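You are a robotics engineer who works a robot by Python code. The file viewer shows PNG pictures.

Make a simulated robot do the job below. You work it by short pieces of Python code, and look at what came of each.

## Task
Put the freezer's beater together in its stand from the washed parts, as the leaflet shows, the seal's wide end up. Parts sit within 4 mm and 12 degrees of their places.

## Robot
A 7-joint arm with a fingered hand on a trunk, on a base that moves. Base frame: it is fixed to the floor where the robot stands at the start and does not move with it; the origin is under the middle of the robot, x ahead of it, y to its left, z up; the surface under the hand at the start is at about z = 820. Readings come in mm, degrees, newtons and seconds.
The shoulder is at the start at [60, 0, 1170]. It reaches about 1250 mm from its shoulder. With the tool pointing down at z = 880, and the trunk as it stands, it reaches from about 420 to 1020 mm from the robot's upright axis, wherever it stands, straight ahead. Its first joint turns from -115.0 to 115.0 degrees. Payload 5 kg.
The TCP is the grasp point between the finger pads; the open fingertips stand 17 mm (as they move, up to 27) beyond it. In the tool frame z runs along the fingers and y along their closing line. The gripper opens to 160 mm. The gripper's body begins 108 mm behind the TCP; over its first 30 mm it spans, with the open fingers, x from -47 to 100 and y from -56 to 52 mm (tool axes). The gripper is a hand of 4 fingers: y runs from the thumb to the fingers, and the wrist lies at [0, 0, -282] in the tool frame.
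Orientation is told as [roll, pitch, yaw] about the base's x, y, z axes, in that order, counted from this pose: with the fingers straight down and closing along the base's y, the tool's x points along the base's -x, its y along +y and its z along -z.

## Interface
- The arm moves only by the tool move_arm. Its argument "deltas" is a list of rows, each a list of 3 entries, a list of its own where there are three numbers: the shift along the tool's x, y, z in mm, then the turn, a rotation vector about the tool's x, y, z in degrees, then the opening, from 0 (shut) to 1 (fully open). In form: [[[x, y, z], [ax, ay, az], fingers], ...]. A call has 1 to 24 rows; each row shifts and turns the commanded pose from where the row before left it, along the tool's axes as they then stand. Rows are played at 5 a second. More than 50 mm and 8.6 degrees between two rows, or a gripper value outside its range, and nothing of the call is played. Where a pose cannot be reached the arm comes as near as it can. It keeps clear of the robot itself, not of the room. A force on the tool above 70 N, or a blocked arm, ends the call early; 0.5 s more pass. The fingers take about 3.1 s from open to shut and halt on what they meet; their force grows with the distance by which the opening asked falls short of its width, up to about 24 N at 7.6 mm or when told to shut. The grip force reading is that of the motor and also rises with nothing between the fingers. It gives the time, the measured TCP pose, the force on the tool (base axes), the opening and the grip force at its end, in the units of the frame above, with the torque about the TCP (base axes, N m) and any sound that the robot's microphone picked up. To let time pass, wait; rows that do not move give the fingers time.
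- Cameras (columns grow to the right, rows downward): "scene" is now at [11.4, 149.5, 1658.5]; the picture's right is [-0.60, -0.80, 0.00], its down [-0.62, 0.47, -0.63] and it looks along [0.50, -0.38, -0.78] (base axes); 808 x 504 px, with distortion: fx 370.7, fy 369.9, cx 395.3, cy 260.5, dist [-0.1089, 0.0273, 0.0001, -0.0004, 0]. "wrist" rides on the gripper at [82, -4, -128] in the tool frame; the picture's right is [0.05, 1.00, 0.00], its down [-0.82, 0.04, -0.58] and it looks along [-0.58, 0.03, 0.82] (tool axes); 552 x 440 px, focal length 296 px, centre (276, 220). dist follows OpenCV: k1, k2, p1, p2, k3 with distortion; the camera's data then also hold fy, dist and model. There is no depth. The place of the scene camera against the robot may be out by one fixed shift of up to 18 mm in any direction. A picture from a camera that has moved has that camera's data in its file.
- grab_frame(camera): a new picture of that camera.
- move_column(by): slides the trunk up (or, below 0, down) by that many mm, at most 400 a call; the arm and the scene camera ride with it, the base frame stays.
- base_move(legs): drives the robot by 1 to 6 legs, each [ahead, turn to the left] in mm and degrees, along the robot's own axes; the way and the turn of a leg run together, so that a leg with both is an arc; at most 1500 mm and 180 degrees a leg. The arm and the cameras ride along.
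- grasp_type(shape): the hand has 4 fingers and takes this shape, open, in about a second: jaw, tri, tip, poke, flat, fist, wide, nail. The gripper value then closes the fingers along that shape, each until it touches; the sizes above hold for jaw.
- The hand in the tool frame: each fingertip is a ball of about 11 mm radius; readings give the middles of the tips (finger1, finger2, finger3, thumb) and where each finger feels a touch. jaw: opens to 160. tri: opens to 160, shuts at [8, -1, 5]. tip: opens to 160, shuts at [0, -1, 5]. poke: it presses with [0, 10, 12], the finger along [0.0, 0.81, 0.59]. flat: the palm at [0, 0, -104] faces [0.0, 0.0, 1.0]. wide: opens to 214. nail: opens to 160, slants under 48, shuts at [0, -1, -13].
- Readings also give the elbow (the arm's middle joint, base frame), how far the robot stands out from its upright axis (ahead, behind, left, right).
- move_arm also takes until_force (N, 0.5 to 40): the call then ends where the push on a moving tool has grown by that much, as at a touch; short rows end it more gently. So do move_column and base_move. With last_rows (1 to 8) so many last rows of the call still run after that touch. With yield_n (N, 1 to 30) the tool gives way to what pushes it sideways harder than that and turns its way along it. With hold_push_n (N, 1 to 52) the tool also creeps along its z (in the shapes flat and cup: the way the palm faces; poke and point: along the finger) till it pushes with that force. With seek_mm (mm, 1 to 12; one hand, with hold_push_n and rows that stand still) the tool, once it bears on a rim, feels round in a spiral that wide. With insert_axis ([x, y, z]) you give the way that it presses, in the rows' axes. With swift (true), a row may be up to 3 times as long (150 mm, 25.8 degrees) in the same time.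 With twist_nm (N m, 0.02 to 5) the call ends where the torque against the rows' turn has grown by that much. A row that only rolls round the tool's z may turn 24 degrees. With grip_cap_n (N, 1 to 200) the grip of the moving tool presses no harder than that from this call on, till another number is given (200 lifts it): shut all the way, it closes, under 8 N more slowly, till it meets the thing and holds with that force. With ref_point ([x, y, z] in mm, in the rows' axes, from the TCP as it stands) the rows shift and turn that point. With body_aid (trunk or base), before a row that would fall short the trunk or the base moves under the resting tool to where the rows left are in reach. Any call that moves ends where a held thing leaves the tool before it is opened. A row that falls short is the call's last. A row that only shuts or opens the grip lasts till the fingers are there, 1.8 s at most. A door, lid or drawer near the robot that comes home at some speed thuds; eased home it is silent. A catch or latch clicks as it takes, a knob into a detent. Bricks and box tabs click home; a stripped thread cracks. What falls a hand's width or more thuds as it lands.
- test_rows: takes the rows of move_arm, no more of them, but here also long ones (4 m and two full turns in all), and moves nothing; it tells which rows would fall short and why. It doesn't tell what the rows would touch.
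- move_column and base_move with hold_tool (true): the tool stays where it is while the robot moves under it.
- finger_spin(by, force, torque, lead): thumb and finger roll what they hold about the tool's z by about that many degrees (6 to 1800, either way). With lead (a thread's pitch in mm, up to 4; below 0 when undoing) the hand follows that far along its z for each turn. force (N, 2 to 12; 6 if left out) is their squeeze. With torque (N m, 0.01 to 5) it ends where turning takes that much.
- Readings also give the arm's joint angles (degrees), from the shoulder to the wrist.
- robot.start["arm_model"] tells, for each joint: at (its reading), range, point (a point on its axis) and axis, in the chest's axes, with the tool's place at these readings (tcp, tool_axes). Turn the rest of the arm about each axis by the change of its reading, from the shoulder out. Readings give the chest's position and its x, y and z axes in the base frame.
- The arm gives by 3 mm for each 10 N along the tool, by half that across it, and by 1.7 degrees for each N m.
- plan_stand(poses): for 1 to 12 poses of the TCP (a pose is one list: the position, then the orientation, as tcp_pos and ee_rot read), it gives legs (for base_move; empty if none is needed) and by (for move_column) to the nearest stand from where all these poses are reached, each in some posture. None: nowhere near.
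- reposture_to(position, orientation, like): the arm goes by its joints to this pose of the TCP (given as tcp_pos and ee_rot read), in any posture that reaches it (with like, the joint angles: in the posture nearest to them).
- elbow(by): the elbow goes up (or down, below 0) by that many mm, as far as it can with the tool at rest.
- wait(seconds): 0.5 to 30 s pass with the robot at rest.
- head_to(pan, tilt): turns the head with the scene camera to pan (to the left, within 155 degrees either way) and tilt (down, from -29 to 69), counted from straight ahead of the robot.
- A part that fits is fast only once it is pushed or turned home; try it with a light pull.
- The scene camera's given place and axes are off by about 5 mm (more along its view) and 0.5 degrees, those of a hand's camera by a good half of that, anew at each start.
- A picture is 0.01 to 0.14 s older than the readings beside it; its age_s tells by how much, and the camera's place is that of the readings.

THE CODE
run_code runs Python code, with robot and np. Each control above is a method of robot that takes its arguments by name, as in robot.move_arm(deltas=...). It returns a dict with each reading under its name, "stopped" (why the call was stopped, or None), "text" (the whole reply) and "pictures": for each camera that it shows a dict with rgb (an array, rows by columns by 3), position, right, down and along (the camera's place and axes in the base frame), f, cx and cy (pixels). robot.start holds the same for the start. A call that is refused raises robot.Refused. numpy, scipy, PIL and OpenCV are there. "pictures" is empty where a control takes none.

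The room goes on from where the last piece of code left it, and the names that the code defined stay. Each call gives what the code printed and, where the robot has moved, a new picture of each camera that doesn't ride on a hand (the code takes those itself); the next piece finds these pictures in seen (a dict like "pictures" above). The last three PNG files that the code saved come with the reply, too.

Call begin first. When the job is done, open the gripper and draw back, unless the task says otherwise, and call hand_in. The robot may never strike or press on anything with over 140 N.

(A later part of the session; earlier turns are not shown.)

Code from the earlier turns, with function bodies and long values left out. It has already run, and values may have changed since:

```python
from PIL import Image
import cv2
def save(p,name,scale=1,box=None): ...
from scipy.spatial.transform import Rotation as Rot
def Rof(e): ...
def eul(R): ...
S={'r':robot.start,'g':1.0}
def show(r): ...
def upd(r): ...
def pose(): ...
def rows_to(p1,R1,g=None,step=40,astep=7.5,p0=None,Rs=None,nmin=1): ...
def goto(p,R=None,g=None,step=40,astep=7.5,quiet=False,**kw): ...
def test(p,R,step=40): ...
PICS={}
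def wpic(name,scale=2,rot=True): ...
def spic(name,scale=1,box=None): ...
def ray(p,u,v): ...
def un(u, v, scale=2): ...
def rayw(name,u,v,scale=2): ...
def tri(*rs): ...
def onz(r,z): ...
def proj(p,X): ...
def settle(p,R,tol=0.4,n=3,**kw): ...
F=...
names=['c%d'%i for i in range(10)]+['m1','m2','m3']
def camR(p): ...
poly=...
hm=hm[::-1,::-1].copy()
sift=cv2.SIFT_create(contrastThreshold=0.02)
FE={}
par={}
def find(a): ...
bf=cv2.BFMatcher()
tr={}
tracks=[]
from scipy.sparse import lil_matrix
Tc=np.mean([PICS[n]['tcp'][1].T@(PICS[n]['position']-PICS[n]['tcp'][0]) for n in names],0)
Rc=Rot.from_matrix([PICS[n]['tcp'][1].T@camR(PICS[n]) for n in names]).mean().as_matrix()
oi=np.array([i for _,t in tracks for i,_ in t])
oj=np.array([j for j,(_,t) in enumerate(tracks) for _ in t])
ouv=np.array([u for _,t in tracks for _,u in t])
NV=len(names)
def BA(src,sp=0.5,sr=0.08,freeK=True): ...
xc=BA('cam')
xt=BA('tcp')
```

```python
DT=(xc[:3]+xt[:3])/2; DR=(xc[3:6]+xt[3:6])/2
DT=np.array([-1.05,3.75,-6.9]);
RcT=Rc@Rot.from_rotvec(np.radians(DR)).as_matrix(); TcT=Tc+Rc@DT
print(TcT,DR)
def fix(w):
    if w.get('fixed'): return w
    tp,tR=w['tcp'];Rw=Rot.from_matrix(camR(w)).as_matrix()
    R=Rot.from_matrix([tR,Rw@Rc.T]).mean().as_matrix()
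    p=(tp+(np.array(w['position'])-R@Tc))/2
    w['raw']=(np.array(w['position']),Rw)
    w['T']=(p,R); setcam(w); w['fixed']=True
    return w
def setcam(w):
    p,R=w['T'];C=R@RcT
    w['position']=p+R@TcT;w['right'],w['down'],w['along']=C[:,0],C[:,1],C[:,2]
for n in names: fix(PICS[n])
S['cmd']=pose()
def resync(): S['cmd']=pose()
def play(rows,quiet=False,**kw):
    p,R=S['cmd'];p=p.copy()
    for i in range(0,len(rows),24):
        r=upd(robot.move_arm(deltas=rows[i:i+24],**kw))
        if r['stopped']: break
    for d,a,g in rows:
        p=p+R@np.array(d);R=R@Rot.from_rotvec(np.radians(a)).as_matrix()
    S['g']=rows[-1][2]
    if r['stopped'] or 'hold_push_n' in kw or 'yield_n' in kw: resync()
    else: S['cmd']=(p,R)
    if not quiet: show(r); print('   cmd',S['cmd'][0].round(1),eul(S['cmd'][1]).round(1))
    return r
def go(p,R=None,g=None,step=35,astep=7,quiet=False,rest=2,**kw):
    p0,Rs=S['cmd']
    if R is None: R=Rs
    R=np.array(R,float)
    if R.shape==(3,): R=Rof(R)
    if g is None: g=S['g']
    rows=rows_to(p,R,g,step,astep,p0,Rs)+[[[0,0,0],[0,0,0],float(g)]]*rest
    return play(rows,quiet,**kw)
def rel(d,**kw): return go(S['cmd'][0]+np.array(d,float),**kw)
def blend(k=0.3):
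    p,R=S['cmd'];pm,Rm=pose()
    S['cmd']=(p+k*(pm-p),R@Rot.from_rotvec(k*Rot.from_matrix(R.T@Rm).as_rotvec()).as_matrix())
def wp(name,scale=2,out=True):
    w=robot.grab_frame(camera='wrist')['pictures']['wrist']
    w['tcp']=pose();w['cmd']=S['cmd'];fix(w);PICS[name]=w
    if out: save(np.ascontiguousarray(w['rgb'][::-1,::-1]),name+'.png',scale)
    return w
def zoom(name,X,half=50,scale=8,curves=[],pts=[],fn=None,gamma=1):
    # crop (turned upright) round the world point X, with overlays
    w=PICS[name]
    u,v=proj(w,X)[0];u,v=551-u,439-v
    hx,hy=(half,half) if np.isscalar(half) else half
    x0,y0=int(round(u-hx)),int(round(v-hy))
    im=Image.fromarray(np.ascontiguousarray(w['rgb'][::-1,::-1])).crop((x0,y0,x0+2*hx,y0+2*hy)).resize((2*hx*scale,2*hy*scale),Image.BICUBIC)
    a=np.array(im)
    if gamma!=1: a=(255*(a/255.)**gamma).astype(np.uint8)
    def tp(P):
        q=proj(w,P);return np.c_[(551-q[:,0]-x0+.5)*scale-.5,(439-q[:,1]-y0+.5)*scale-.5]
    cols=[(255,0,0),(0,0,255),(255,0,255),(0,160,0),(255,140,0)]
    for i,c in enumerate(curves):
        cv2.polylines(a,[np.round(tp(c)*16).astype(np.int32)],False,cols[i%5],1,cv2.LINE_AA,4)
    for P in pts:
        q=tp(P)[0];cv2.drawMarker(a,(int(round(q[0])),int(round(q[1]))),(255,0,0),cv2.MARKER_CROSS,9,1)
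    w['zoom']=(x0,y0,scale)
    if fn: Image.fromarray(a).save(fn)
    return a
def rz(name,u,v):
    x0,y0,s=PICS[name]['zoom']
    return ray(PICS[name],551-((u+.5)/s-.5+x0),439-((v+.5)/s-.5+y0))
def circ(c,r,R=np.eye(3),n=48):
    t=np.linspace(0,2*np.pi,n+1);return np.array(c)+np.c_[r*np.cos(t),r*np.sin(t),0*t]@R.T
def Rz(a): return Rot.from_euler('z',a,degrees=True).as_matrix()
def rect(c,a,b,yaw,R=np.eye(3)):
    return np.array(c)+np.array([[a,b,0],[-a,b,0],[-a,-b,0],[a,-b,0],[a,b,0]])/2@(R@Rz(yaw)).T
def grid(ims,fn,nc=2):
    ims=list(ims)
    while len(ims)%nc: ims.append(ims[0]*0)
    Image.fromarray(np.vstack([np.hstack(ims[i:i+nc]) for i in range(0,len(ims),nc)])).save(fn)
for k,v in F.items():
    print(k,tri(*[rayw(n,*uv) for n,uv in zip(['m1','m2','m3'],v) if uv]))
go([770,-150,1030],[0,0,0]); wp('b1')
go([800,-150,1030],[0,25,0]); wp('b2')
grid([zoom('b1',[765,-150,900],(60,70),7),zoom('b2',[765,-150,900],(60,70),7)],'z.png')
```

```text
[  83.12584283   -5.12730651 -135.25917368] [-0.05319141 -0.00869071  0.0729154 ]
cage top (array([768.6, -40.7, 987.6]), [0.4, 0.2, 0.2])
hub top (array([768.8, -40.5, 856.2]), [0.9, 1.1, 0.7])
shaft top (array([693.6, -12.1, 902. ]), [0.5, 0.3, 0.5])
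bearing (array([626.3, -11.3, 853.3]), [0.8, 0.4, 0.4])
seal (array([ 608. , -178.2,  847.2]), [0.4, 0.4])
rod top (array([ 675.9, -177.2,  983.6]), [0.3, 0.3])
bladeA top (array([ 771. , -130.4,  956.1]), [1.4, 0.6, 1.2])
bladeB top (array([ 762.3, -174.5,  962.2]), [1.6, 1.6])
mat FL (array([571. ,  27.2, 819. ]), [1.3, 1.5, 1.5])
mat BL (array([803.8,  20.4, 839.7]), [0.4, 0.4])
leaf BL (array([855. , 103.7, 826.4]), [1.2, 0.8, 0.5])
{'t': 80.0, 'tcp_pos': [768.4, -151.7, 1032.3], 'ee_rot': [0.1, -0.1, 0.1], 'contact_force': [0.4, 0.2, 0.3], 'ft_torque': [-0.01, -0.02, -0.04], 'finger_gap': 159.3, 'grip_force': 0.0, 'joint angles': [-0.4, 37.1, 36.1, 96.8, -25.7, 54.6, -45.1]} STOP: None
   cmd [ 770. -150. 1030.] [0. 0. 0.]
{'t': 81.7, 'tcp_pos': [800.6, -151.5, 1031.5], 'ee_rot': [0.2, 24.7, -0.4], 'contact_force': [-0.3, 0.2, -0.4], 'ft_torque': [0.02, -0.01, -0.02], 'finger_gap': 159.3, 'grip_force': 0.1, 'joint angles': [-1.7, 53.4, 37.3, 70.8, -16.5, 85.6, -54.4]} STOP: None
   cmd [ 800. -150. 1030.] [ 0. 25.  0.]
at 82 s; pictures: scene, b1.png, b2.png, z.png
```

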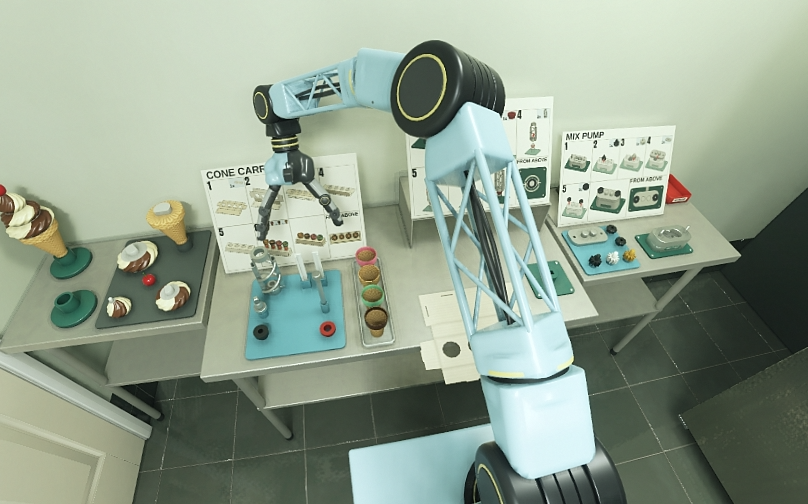

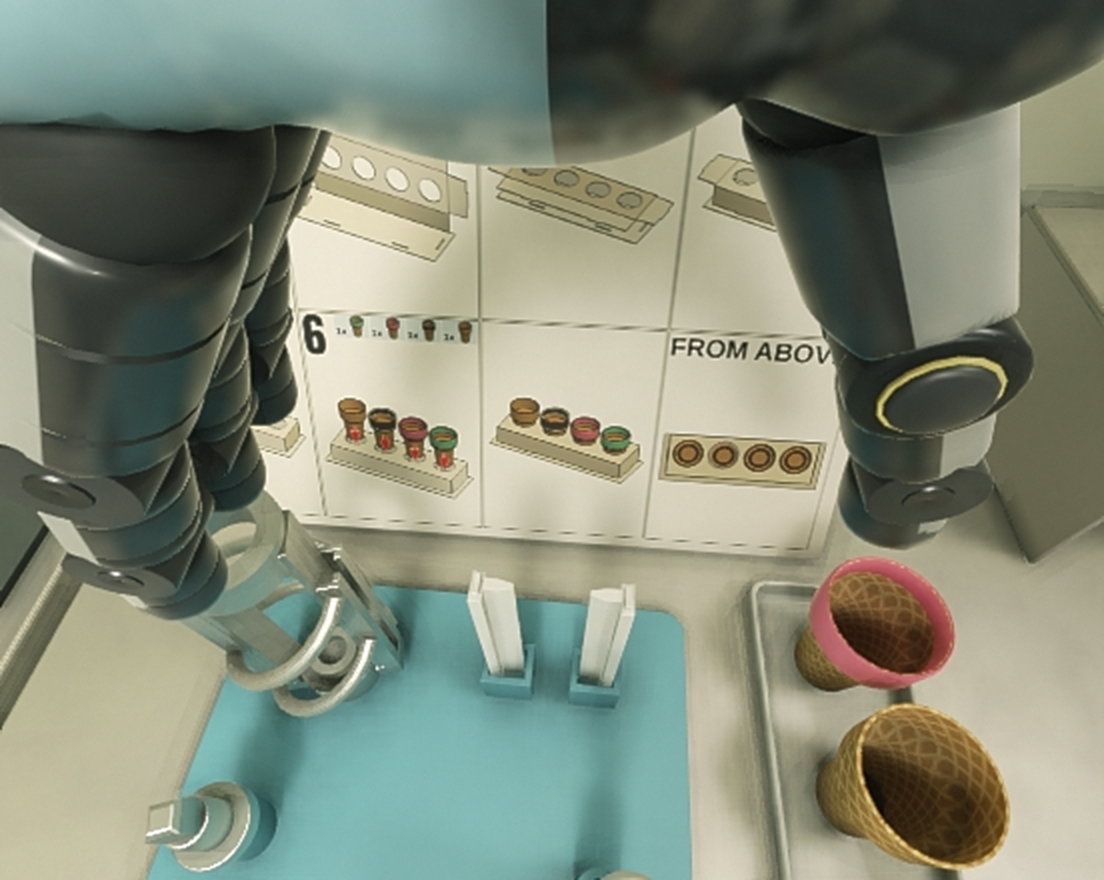

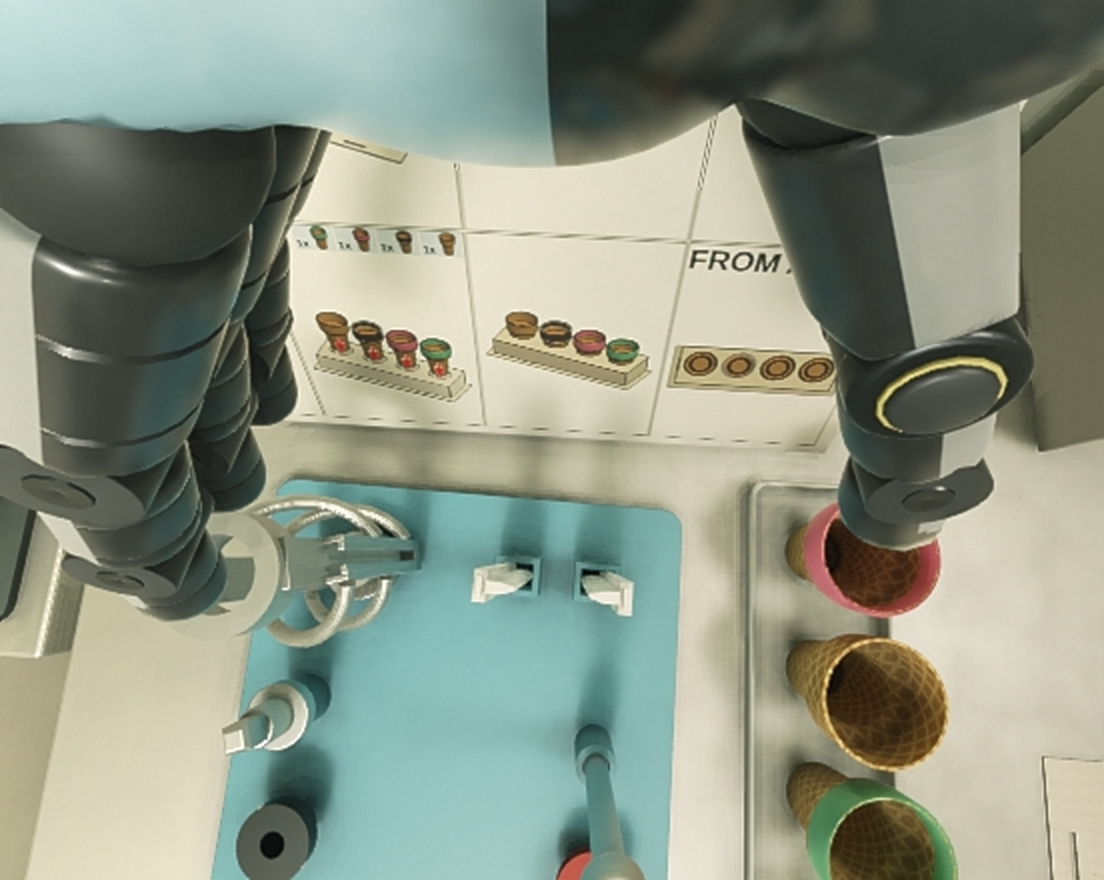

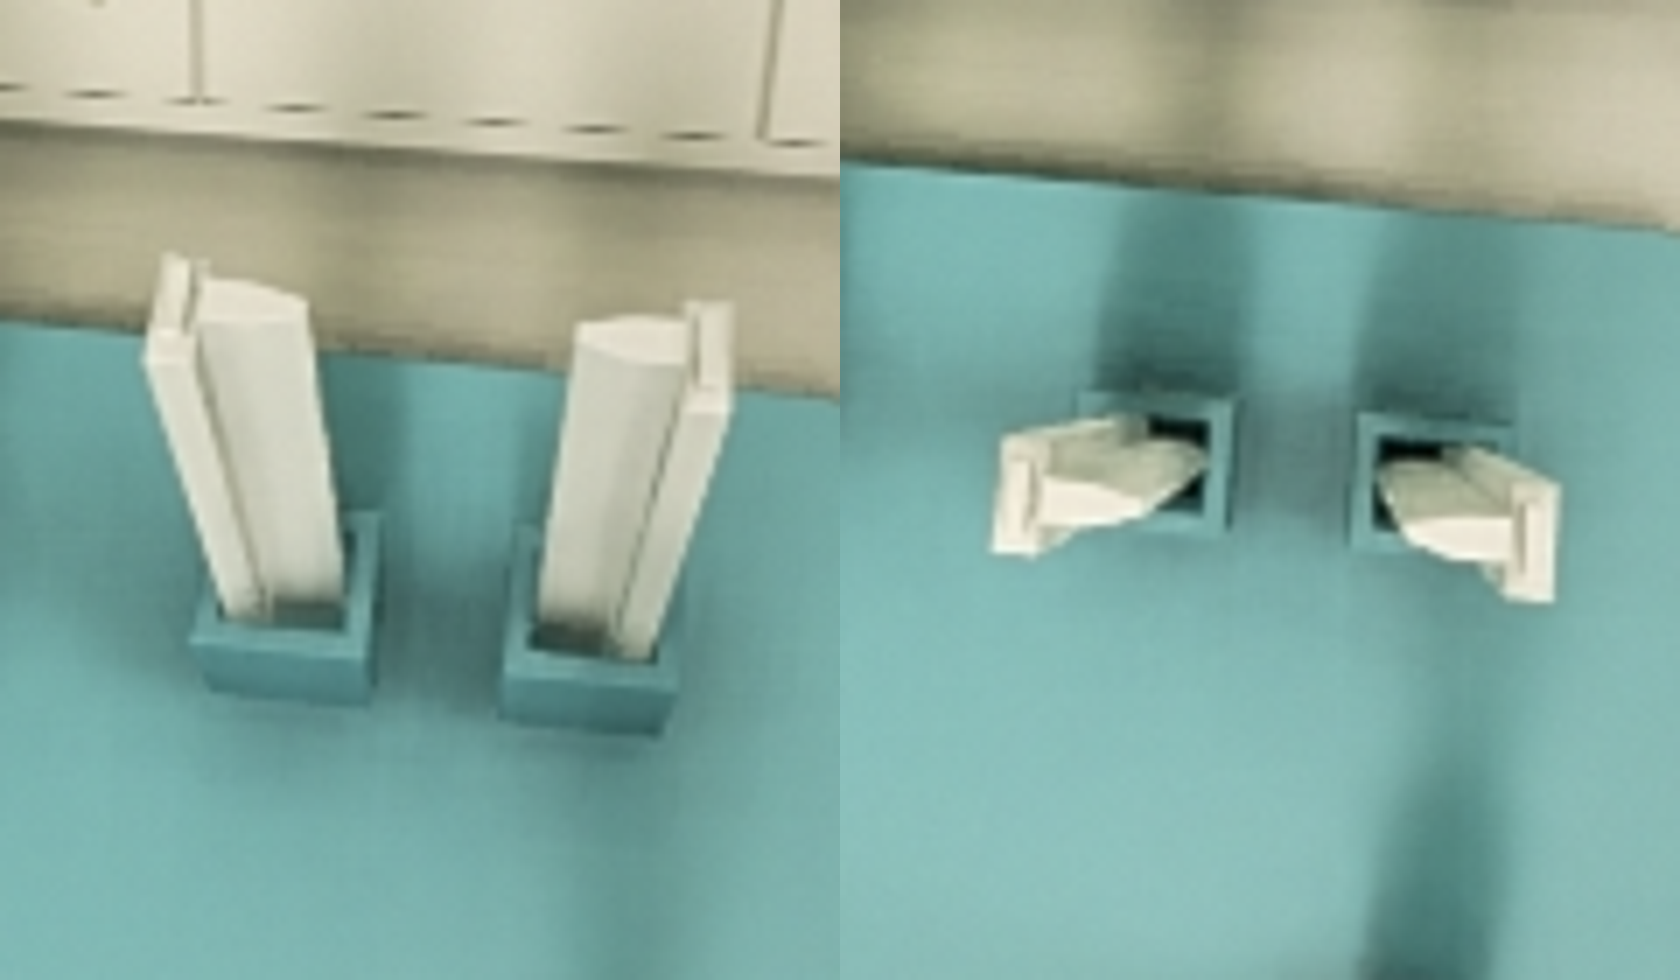

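```python
go([690,-60,1060],[0,0,0],quiet=True); blend()
go([620,-12,1000],[0,0,0],quiet=True); blend()
go([660,-12,940],[0,0,0]); blend(); wp('h1',out=False)
go([660,-12,900],[0,-30,0]); blend(); wp('h2',out=False)
go([660,-12,940],[0,0,0],quiet=True)
go([690,-12,950],[0,15,0],quiet=True) if False else None
grid([zoom('h1',[693.6,-12,870],(50,70),7),zoom('h2',[693.6,-12,870],(50,70),7)],'z.png')
save(np.ascontiguousarray(PICS['h2']['rgb'][::-1,::-1]),'h2.png',2)
```

```text
{'t': 86.1, 'tcp_pos': [660.5, -12.7, 938.8], 'ee_rot': [-0.1, -0.2, 0.0], 'contact_force': [-0.4, -0.1, 0.4], 'ft_torque': [0.03, -0.01, -0.03], 'finger_gap': 159.3, 'grip_force': 0.0, 'joint angles': [-17.0, 41.6, 32.7, 102.2, -30.6, 45.2, -26.0]} STOP: None
   cmd [660. -12. 940.] [0. 0. 0.]
{'t': 88.0, 'tcp_pos': [661.3, -11.8, 900.3], 'ee_rot': [0.2, -30.1, -0.1], 'contact_force': [-0.1, -0.8, 0.3], 'ft_torque': [0.01, 0.01, 0.01], 'finger_gap': 159.3, 'grip_force': 0.0, 'joint angles': [-45.3, 37.1, 5.8, 118.1, -83.0, 25.5, 35.4]} STOP: None
   cmd [660. -12. 900.] [  0. -30.  -0.]
at 90 s; pictures: scene, z.png, h2.png
```

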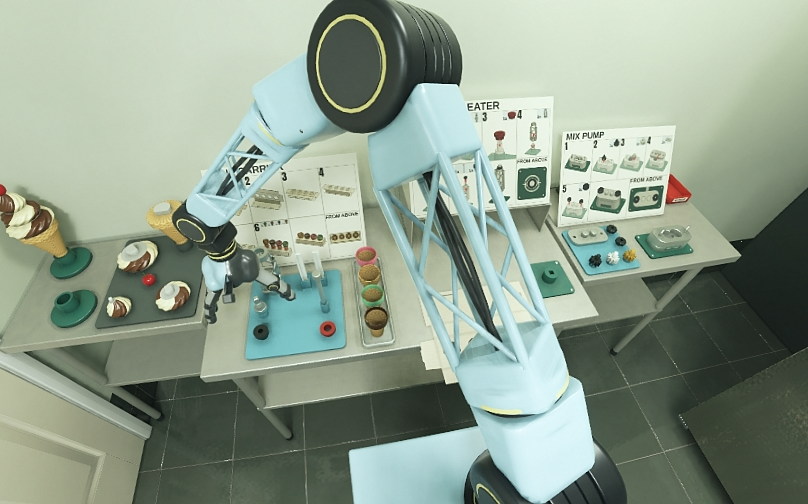

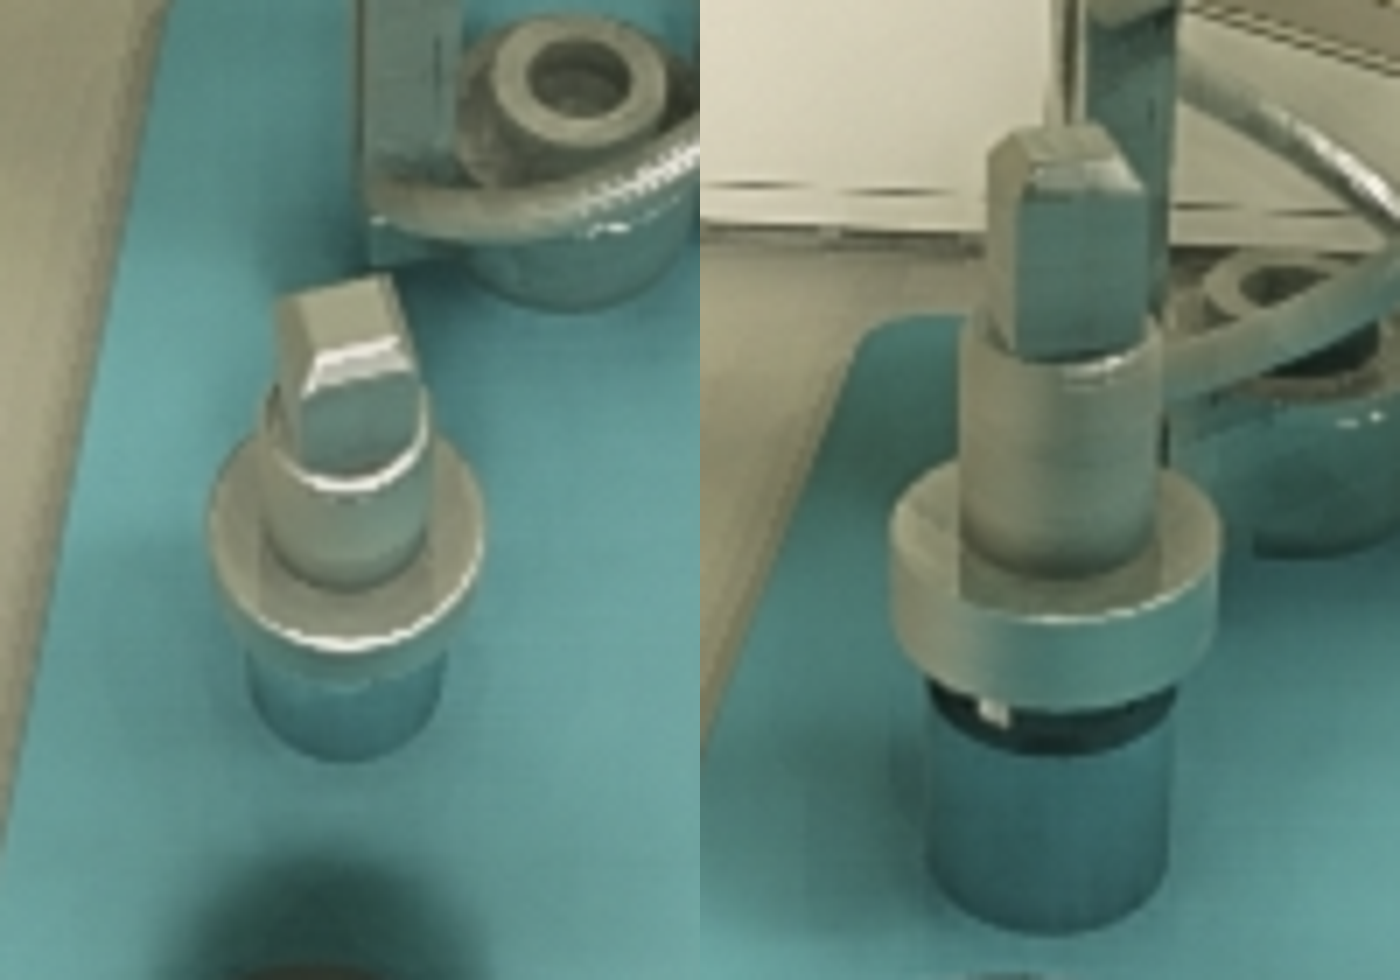

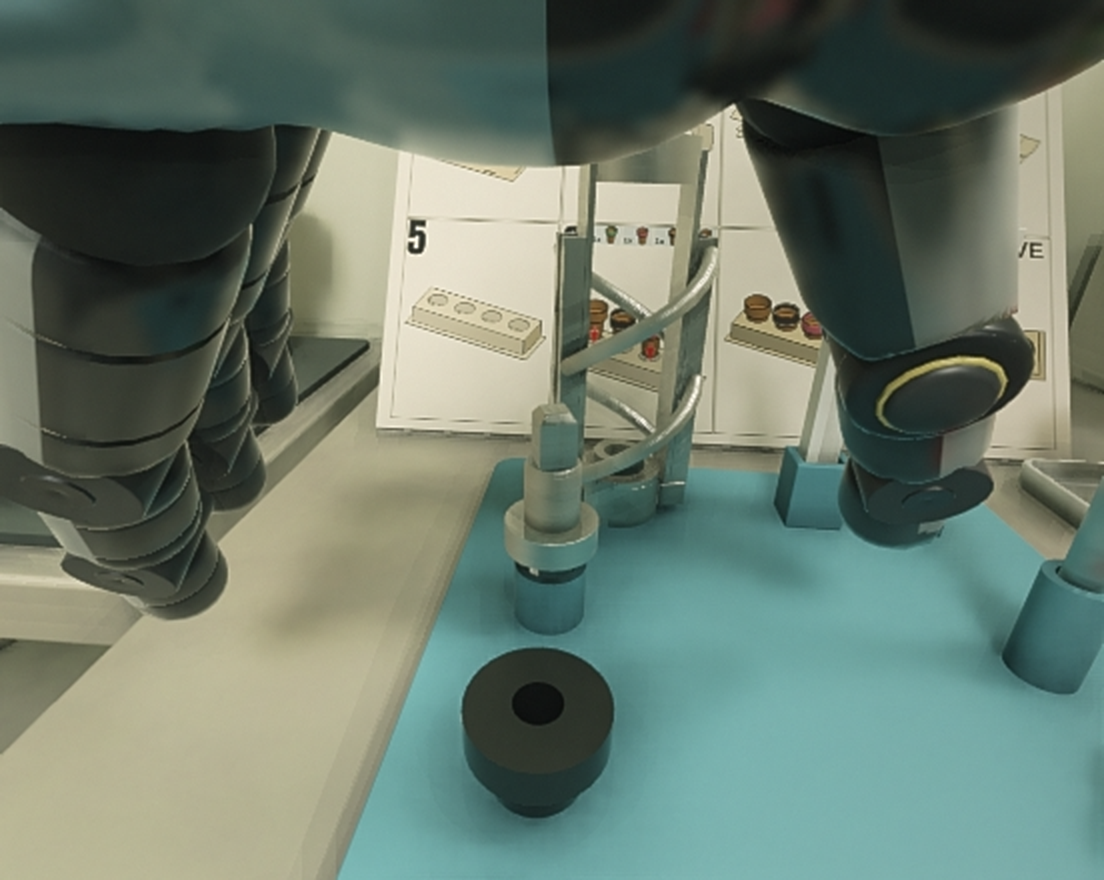

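```python
for a,b in [((296,293),(1015,127)),((376,277),(1098,124)),((392,340),(1120,162)),((316,355),(1031,165)),((300,392),(1018,197)),((418,372),(1142,193)),((347,525),(1056,532))]:
    print(tri(rz('h1',*a),rz('h2',b[0]-700,b[1])))
def shaftm(c,yaw,R=np.eye(3)):
    c=np.array(c,float);z=R[:,2]  # c = top centre
    return [rect(c,8,8,yaw,R),rect(c-2*z,12,12,yaw,R),circ(c-18*z,9,R),circ(c-42*z,15,R),circ(c-52*z,15,R)]
c=[693.6,-12,902]
grid([zoom(n,[693.6,-12,870],(50,70),7,shaftm(c,13)+[circ([693.6,-12,823],12)]) for n in ('h1','h2')],'z.png')
```

```text
(array([693.6,  -7. , 908.3]), [0.7, 0.7])
(array([696.3, -14.6, 907.8]), [0.5, 0.5])
(array([689.4, -16.6, 907. ]), [0.6, 0.6])
(array([687. ,  -9.1, 907.4]), [0.4, 0.4])
(array([683.8,  -8. , 905.7]), [0.6, 0.6])
(array([687. , -18.9, 905.1]), [0.3, 0.3])
(array([690.3, -12. , 868. ]), [0.4, 0.4])
at 90 s; pictures: z.png
```

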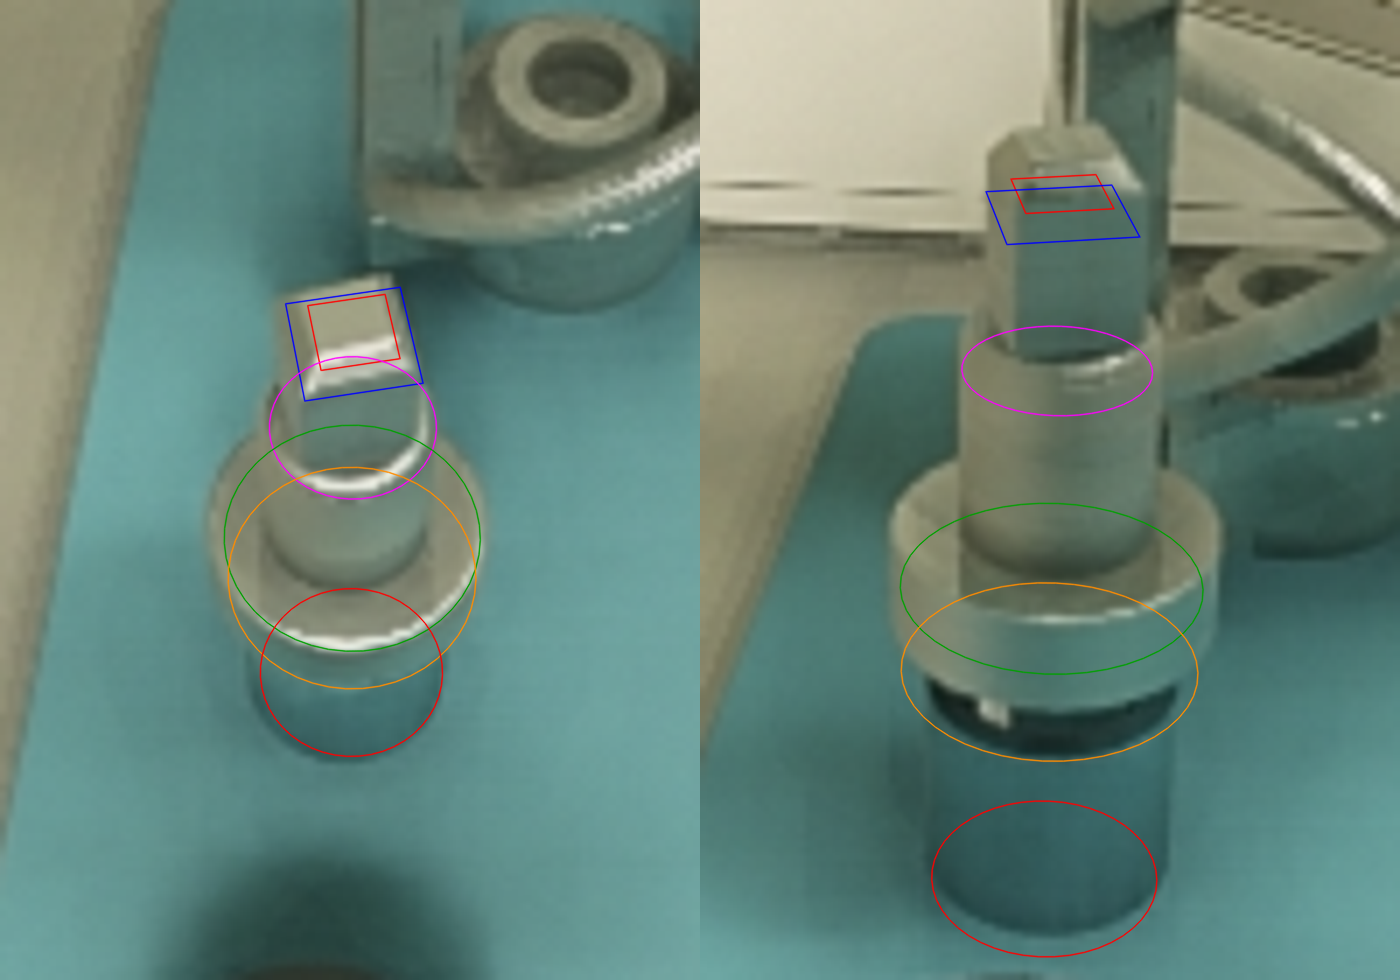

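```python
go([640,-12,1060],[0,0,0],quiet=True)
go([620,-560,1060],[0,0,0]); blend()
ims=[]
for sh in ['tri','tip','nail']:
    r=upd(robot.grasp_type(shape=sh)); S['g']=1
    for g in (0.5,0.3,0.2,0.12,0.05):
        r=play([[[0,0,0],[0,0,0],g]]*3,quiet=True)
        print(sh,g,r['finger_gap'],r['fingertips'])
        if g in(0.3,0.12): ims.append(wp('f_%s_%g'%(sh,g),out=False)['rgb'][::-1,::-1])
grid(ims[0::2]+ims[1::2],'z.png',3)
```

```text
{'t': 95.2, 'tcp_pos': [617.6, -558.9, 1061.4], 'ee_rot': [-0.2, -0.2, -0.1], 'contact_force': [-0.4, 0.6, 0.3], 'ft_torque': [-0.05, 0.01, -0.03], 'finger_gap': 159.3, 'grip_force': 0.0, 'joint angles': [40.9, 13.0, 31.1, 125.8, -9.9, 43.2, -94.4]} STOP: None
   cmd [ 620. -560. 1060.] [-0.  0.  0.]
tri 0.5 79.8 [[29.6, 49.5, 5.4], [0.3, 49.0, 5.6], [-30.2, 120.3, -10.2], [0.1, -52.7, 3.4]]
tri 0.3 48.7 [[29.1, 33.7, 5.6], [0.4, 35.0, 5.7], [-29.8, 123.6, -14.8], [0.2, -35.2, 3.6]]
tri 0.2 30.5 [[30.4, 26.5, 6.4], [-0.4, 26.0, 5.8], [-30.2, 125.9, -14.8], [-0.1, -27.8, 4.4]]
tri 0.12 19.8 [[30.2, 19.9, 5.8], [0.2, 19.5, 5.7], [-29.6, 122.9, -12.8], [-0.4, -22.0, 4.2]]
tri 0.05 7.7 [[29.8, 15.0, 6.3], [-0.7, 15.1, 7.1], [-29.7, 124.0, -15.6], [0.2, -16.5, 4.3]]
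tip 0.5 79.5 [[30.3, 125.5, -14.5], [-0.7, 49.9, 5.8], [-30.0, 125.3, -15.5], [-0.3, -53.5, 4.1]]
tip 0.3 47.3 [[30.3, 125.5, -14.5], [-0.1, 33.9, 6.0], [-29.3, 121.5, -13.6], [-0.6, -36.5, 4.3]]
tip 0.2 31.2 [[30.2, 122.1, -13.1], [-0.9, 25.6, 5.8], [-29.6, 123.1, -13.3], [0.6, -28.2, 4.1]]
tip 0.12 18.1 [[30.4, 124.3, -13.7], [-0.7, 19.4, 5.5], [-29.6, 123.1, -13.3], [-0.1, -21.9, 3.7]]
tip 0.05 7.6 [[30.3, 123.1, -13.2], [-0.1, 13.5, 5.7], [-30.5, 125.2, -15.2], [0.7, -15.8, 3.7]]
nail 0.5 80.2 [[30.1, 125.3, -15.0], [-0.2, 50.1, 5.8], [-30.3, 123.3, -12.5], [0.5, -53.2, 4.0]]
nail 0.3 48.4 [[29.3, 124.5, -15.1], [-0.4, 34.1, -11.2], [-29.3, 120.6, -9.3], [-0.1, -36.8, -13.5]]
nail 0.2 32.4 [[30.0, 121.5, -12.1], [-0.2, 26.6, -11.8], [-29.7, 125.1, -15.0], [-0.1, -28.7, -14.0]]
nail 0.12 18.5 [[30.6, 124.8, -15.3], [-0.4, 18.7, -12.0], [-29.9, 125.2, -16.3], [-0.6, -21.7, -14.0]]
nail 0.05 7.9 [[30.4, 124.2, -14.8], [0.0, 15.2, -11.9], [-30.1, 123.7, -15.4], [0.3, -16.7, -14.0]]
at 126 s; pictures: scene, z.png
```

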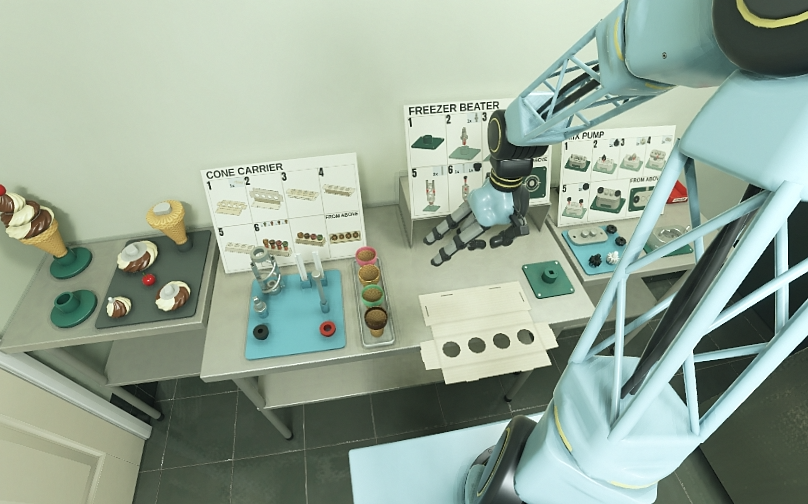

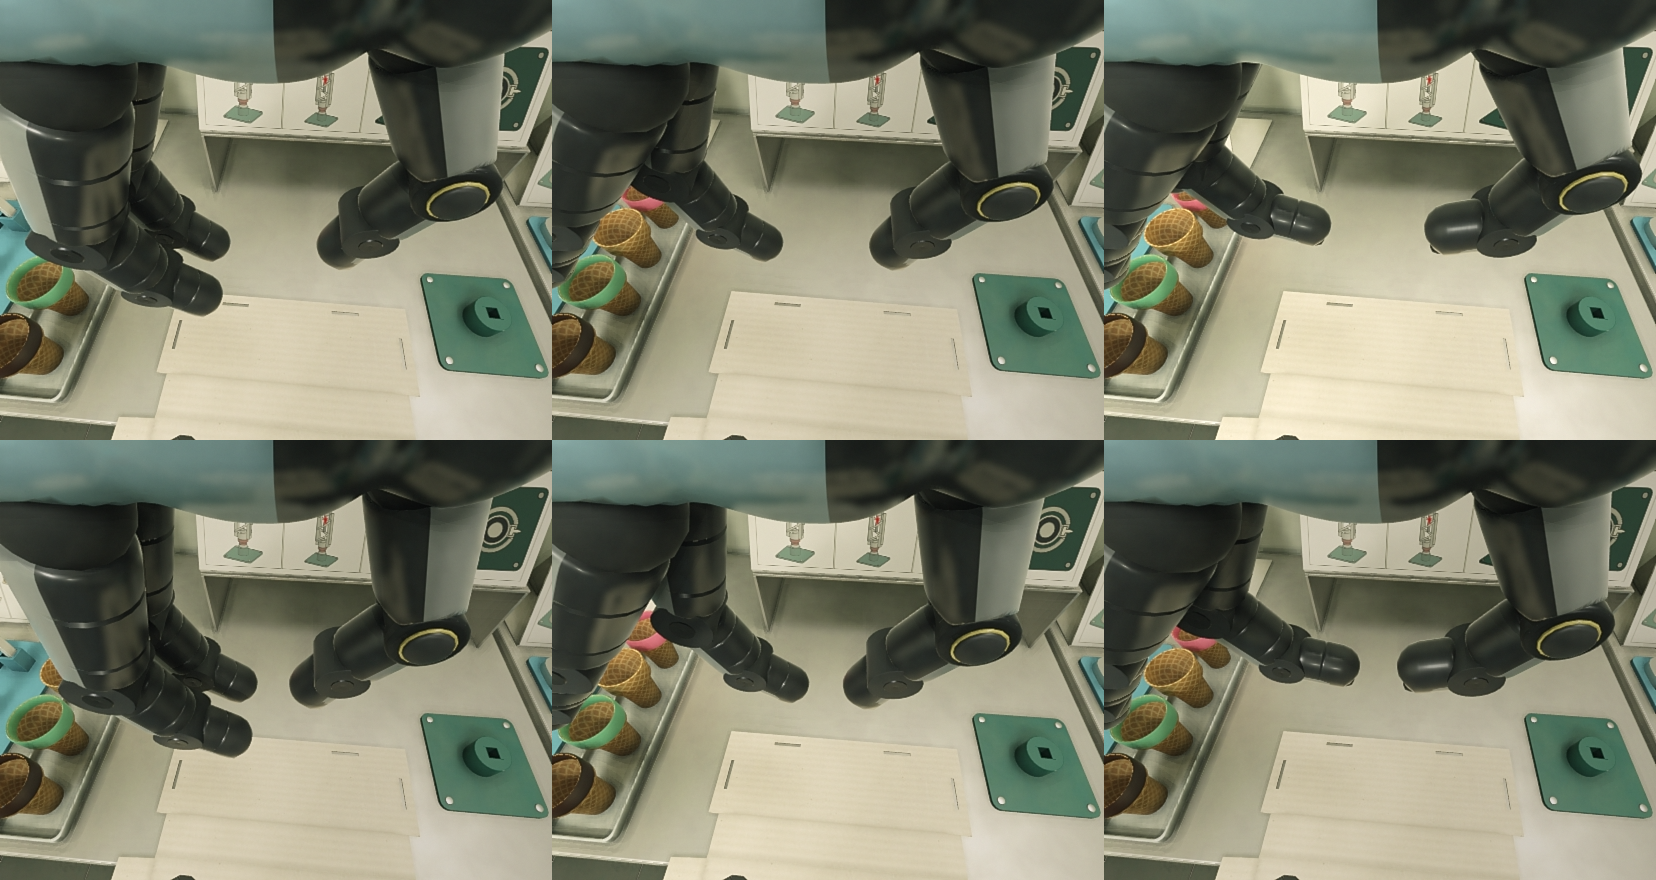

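```python
def sph(w,c,r):
    d=np.array(c)-w['position'];D=np.linalg.norm(d);d/=D
    a=np.cross(d,[0.3,0.5,0.8]);a/=np.linalg.norm(a);b=np.cross(d,a)
    return circ(np.array(c)-d*r*r/D,r*np.sqrt(1-r*r/D/D),np.c_[a,b,d])
def T(name,x): p,R=PICS[name]['T'];return p+R@np.array(x,float)
w=PICS['f_tip_0.12']
zoom('f_tip_0.12',T('f_tip_0.12',[0,0,0]),(70,45),8,[sph(w,T('f_tip_0.12',[0,19.6,5.8]),11),sph(w,T('f_tip_0.12',[0,-21.9,4]),11)],fn='z0.png')
upd(robot.grasp_type(shape='tip')); S['g']=1
go([640,-815,1000],[0,0,0],quiet=True); blend()
go([650,-815,900],[0,0,0]); blend(); wp('t1',out=False)
go([685,-815,890],[0,25,0]); blend(); wp('t2',out=False)
go([660,-800,900],[0,0,-60]); blend(); wp('t3',out=False)
go([640,-815,900],[0,-20,-20]); blend(); wp('t4',out=False)
grid([zoom(n,[665,-816,850],(50,45),7) for n in ('t1','t2','t3','t4')],'z.png')
save(np.ascontiguousarray(PICS['t1']['rgb'][::-1,::-1]),'t1.png',2)
```

```text
{'t': 130.0, 'tcp_pos': [648.8, -814.7, 899.9], 'ee_rot': [0.1, -0.1, 0.0], 'contact_force': [-0.5, 0.1, 1.2], 'ft_torque': [-0.02, -0.04, -0.01], 'finger_gap': 159.6, 'grip_force': 0.1, 'joint angles': [50.9, 39.0, 19.9, 109.2, -21.4, 35.4, -108.7]} STOP: None
   cmd [ 650. -815.  900.] [ 0.  0. -0.]
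{'t': 131.7, 'tcp_pos': [685.0, -815.5, 890.9], 'ee_rot': [-0.1, 25.2, -0.2], 'contact_force': [0.2, -0.6, -0.7], 'ft_torque': [0.02, -0.01, -0.01], 'finger_gap': 159.6, 'grip_force': 0.0, 'joint angles': [37.5, 51.4, 14.0, 86.5, -24.2, 68.3, -103.5]} STOP: None
   cmd [ 685. -815.  890.] [ 0. 25. -0.]
{'t': 134.3, 'tcp_pos': [658.1, -802.2, 899.5], 'ee_rot': [-0.1, 0.0, -60.1], 'contact_force': [-1.0, 1.1, 0.3], 'ft_torque': [-0.03, 0.04, -0.02], 'finger_gap': 159.6, 'grip_force': 0.0, 'joint angles': [38.2, 37.4, 5.5, 109.1, -6.0, 33.8, -59.9]} STOP: None
   cmd [ 660. -800.  900.] [ -0.  -0. -60.]
{'t': 136.3, 'tcp_pos': [639.7, -815.1, 898.9], 'ee_rot': [-0.2, -20.1, -19.9], 'contact_force': [0.3, 0.2, -0.4], 'ft_torque': [-0.01, 0.01, -0.05], 'finger_gap': 159.6, 'grip_force': 0.1, 'joint angles': [52.9, 33.5, 16.6, 124.0, -22.6, 5.2, -89.4]} STOP: None
   cmd [ 640. -815.  900.] [ -0. -20. -20.]
at 136 s; pictures: scene, z0.png, z.png, t1.png
```

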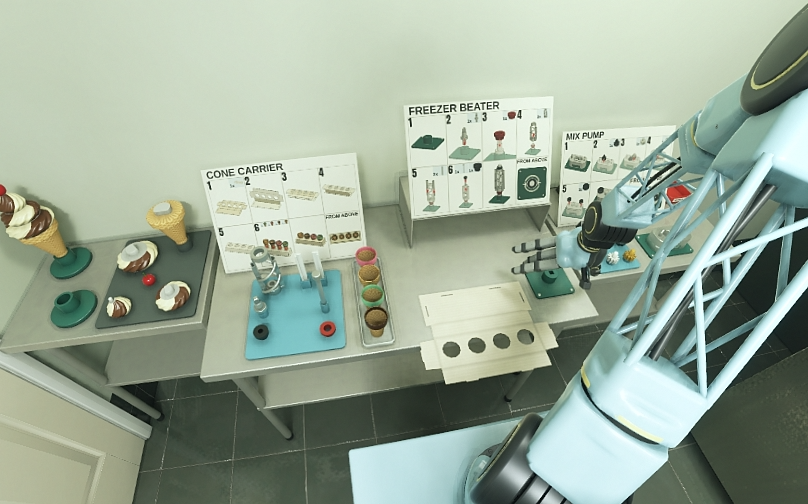

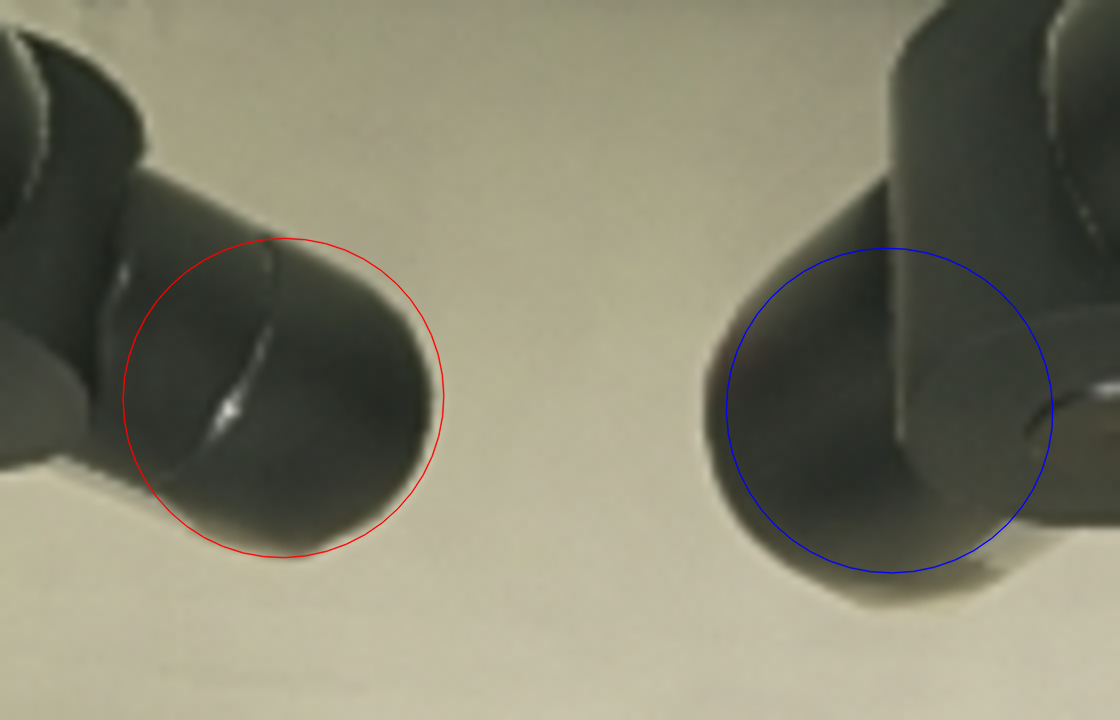

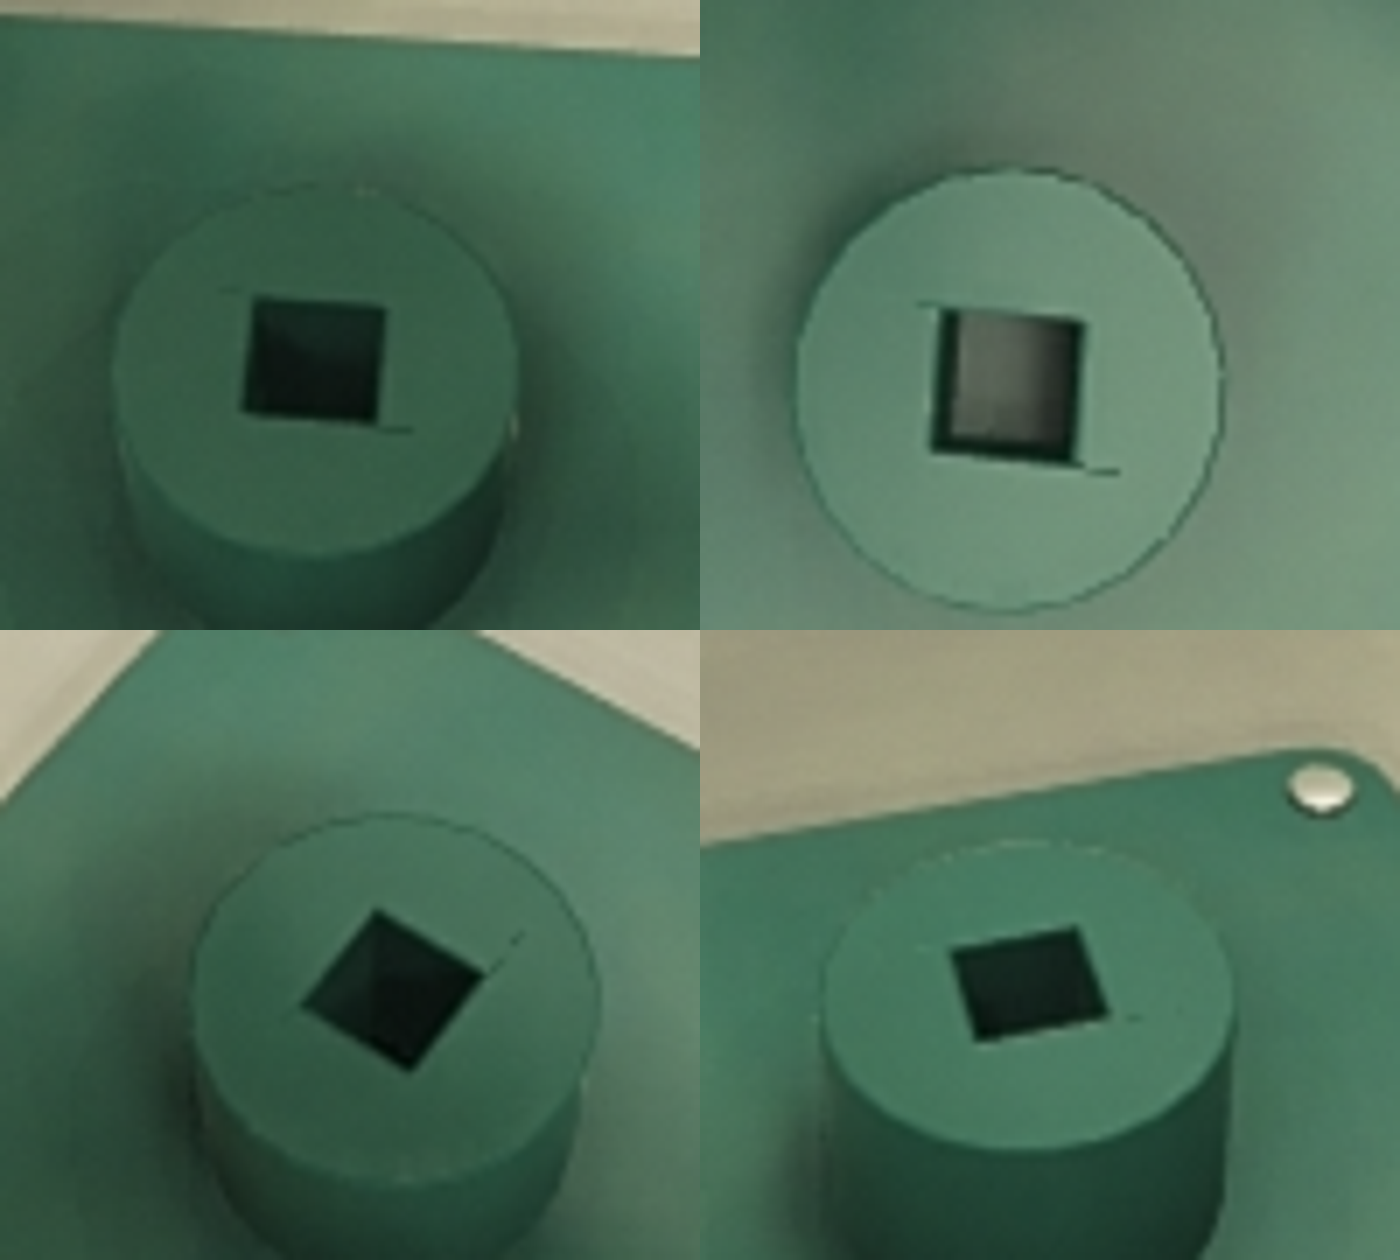

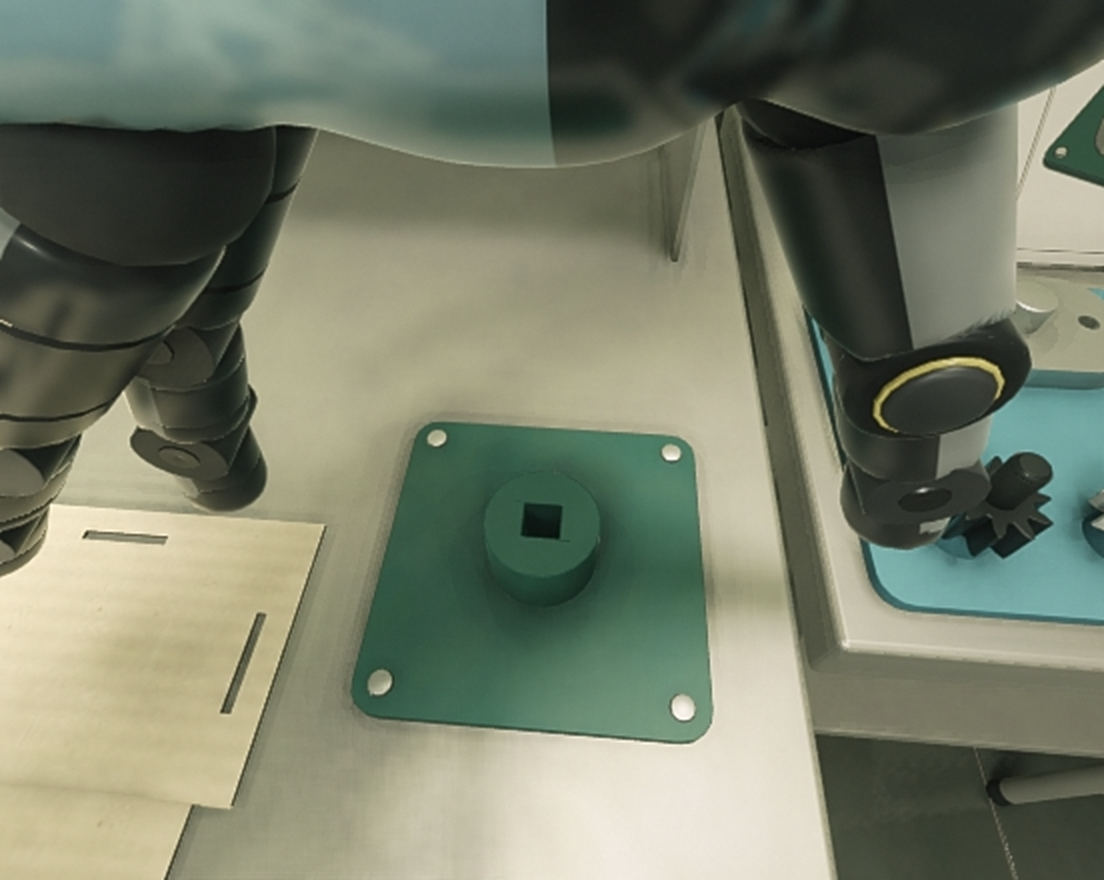

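```python
cs=[[(252,295),(939,307),(377,907),(949,948)],[(387,306),(1086,320),(486,974),(1078,925)],[(379,425),(1078,467),(411,1074),(1110,1016)],[(241,412),(930,451),(299,1004),(975,1044)]]
off=[(0,0),(700,0),(0,630),(700,630)]
ns=['t1','t2','t3','t4']
# t3 is turned by -60: its corner order is found by nearness
C=[]
for c in cs:
    X,e=tri(*[rz(n,u-o[0],v-o[1]) for n,(u,v),o in zip(ns,c,off) if n!='t3']);print(X,e);C.append(X)
C=np.array(C);zc=C[:,2].mean()
for i,n in enumerate(ns):
    Q=np.array([onz(rz(n,c[i][0]-off[i][0],c[i][1]-off[i][1]),zc) for c in cs])
    d=np.roll(Q,-1,0)-Q
    print(n,Q.mean(0).round(2),np.linalg.norm(d,axis=1).round(1),((np.degrees(np.arctan2(d[:,1],d[:,0]))+45)%90-45).round(1))
print([onz(rayw('t1',*uv),828) for uv in [(436,438),(671,452),(682,707),(379,682)]])
```

```text
[ 665.7 -805.4  852.4] [0.3, 0.2, 0.2]
[ 665.1 -818.9  852.3] [0.4, 0.2, 0.4]
[ 651.9 -818.5  852.8] [0.4, 0.4, 0.6]
[ 652.7 -805.2  852.4] [0.5, 0.2, 0.3]
t1 [ 659.12 -812.3   852.5 ] [13.6 13.  13.4 12.9] [-2.5 -1.3 -3.  -0.4]
t2 [ 658.62 -812.05  852.5 ] [13.7 13.3 13.7 13. ] [-2.5 -0.9 -3.8 -0.9]
t3 [ 658.62 -813.42  852.5 ] [13.  13.  13.1 13.3] [-2.6 -2.6 -1.3 -3. ]
t4 [ 658.68 -811.68  852.5 ] [13.  12.6 13.1 12.9] [-2.2 -1.8 -0.9 -2.2]
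[array([ 708.8, -763.6,  828. ]), array([ 706.6, -863.8,  828. ]), array([ 606.6, -860.7,  828. ]), array([ 609.2, -761. ,  828. ])]
at 136 s; pictures: none, as the robot has not moved
```

```python
SK=np.array([658.8,-812.3,852.5]);SY=-1.8
go([640,-780,1070],[0,0,0],quiet=True)
go([680,-12,1070],[0,0,17],g=0.22,quiet=True); blend()
go([691.5,-12,935],[0,0,17],step=25); blend(); wp('h3',out=False)
def shaftm(c,yaw,R=np.eye(3)):
    c=np.array(c,float);z=R[:,2]  # c = top centre
    return [rect(c,8,8,yaw,R),rect(c-2*z,12,12,yaw,R),circ(c-19.5*z,9.5,R),circ(c-39.5*z,16,R),circ(c-49.5*z,16,R)]
zoom('h3',[691.5,-12,900],(60,60),8,shaftm([691.5,-12,907.5],17),fn='z.png')
print(PICS['h3']['T'][0])
```

```text
{'t': 144.5, 'tcp_pos': [690.9, -12.8, 935.2], 'ee_rot': [0.0, 0.1, 17.2], 'contact_force': [-0.2, -0.3, 0.9], 'ft_torque': [-0.01, 0.01, 0.02], 'finger_gap': 35.8, 'grip_force': 0.0, 'joint angles': [-13.2, 45.6, 37.2, 98.0, -35.3, 48.7, -42.1]} STOP: None
   cmd [691.5 -12.  935. ] [ 0.  0. 17.]
[690.1928331  -12.62800463 934.97460931]
at 144 s; pictures: scene, z.png
```

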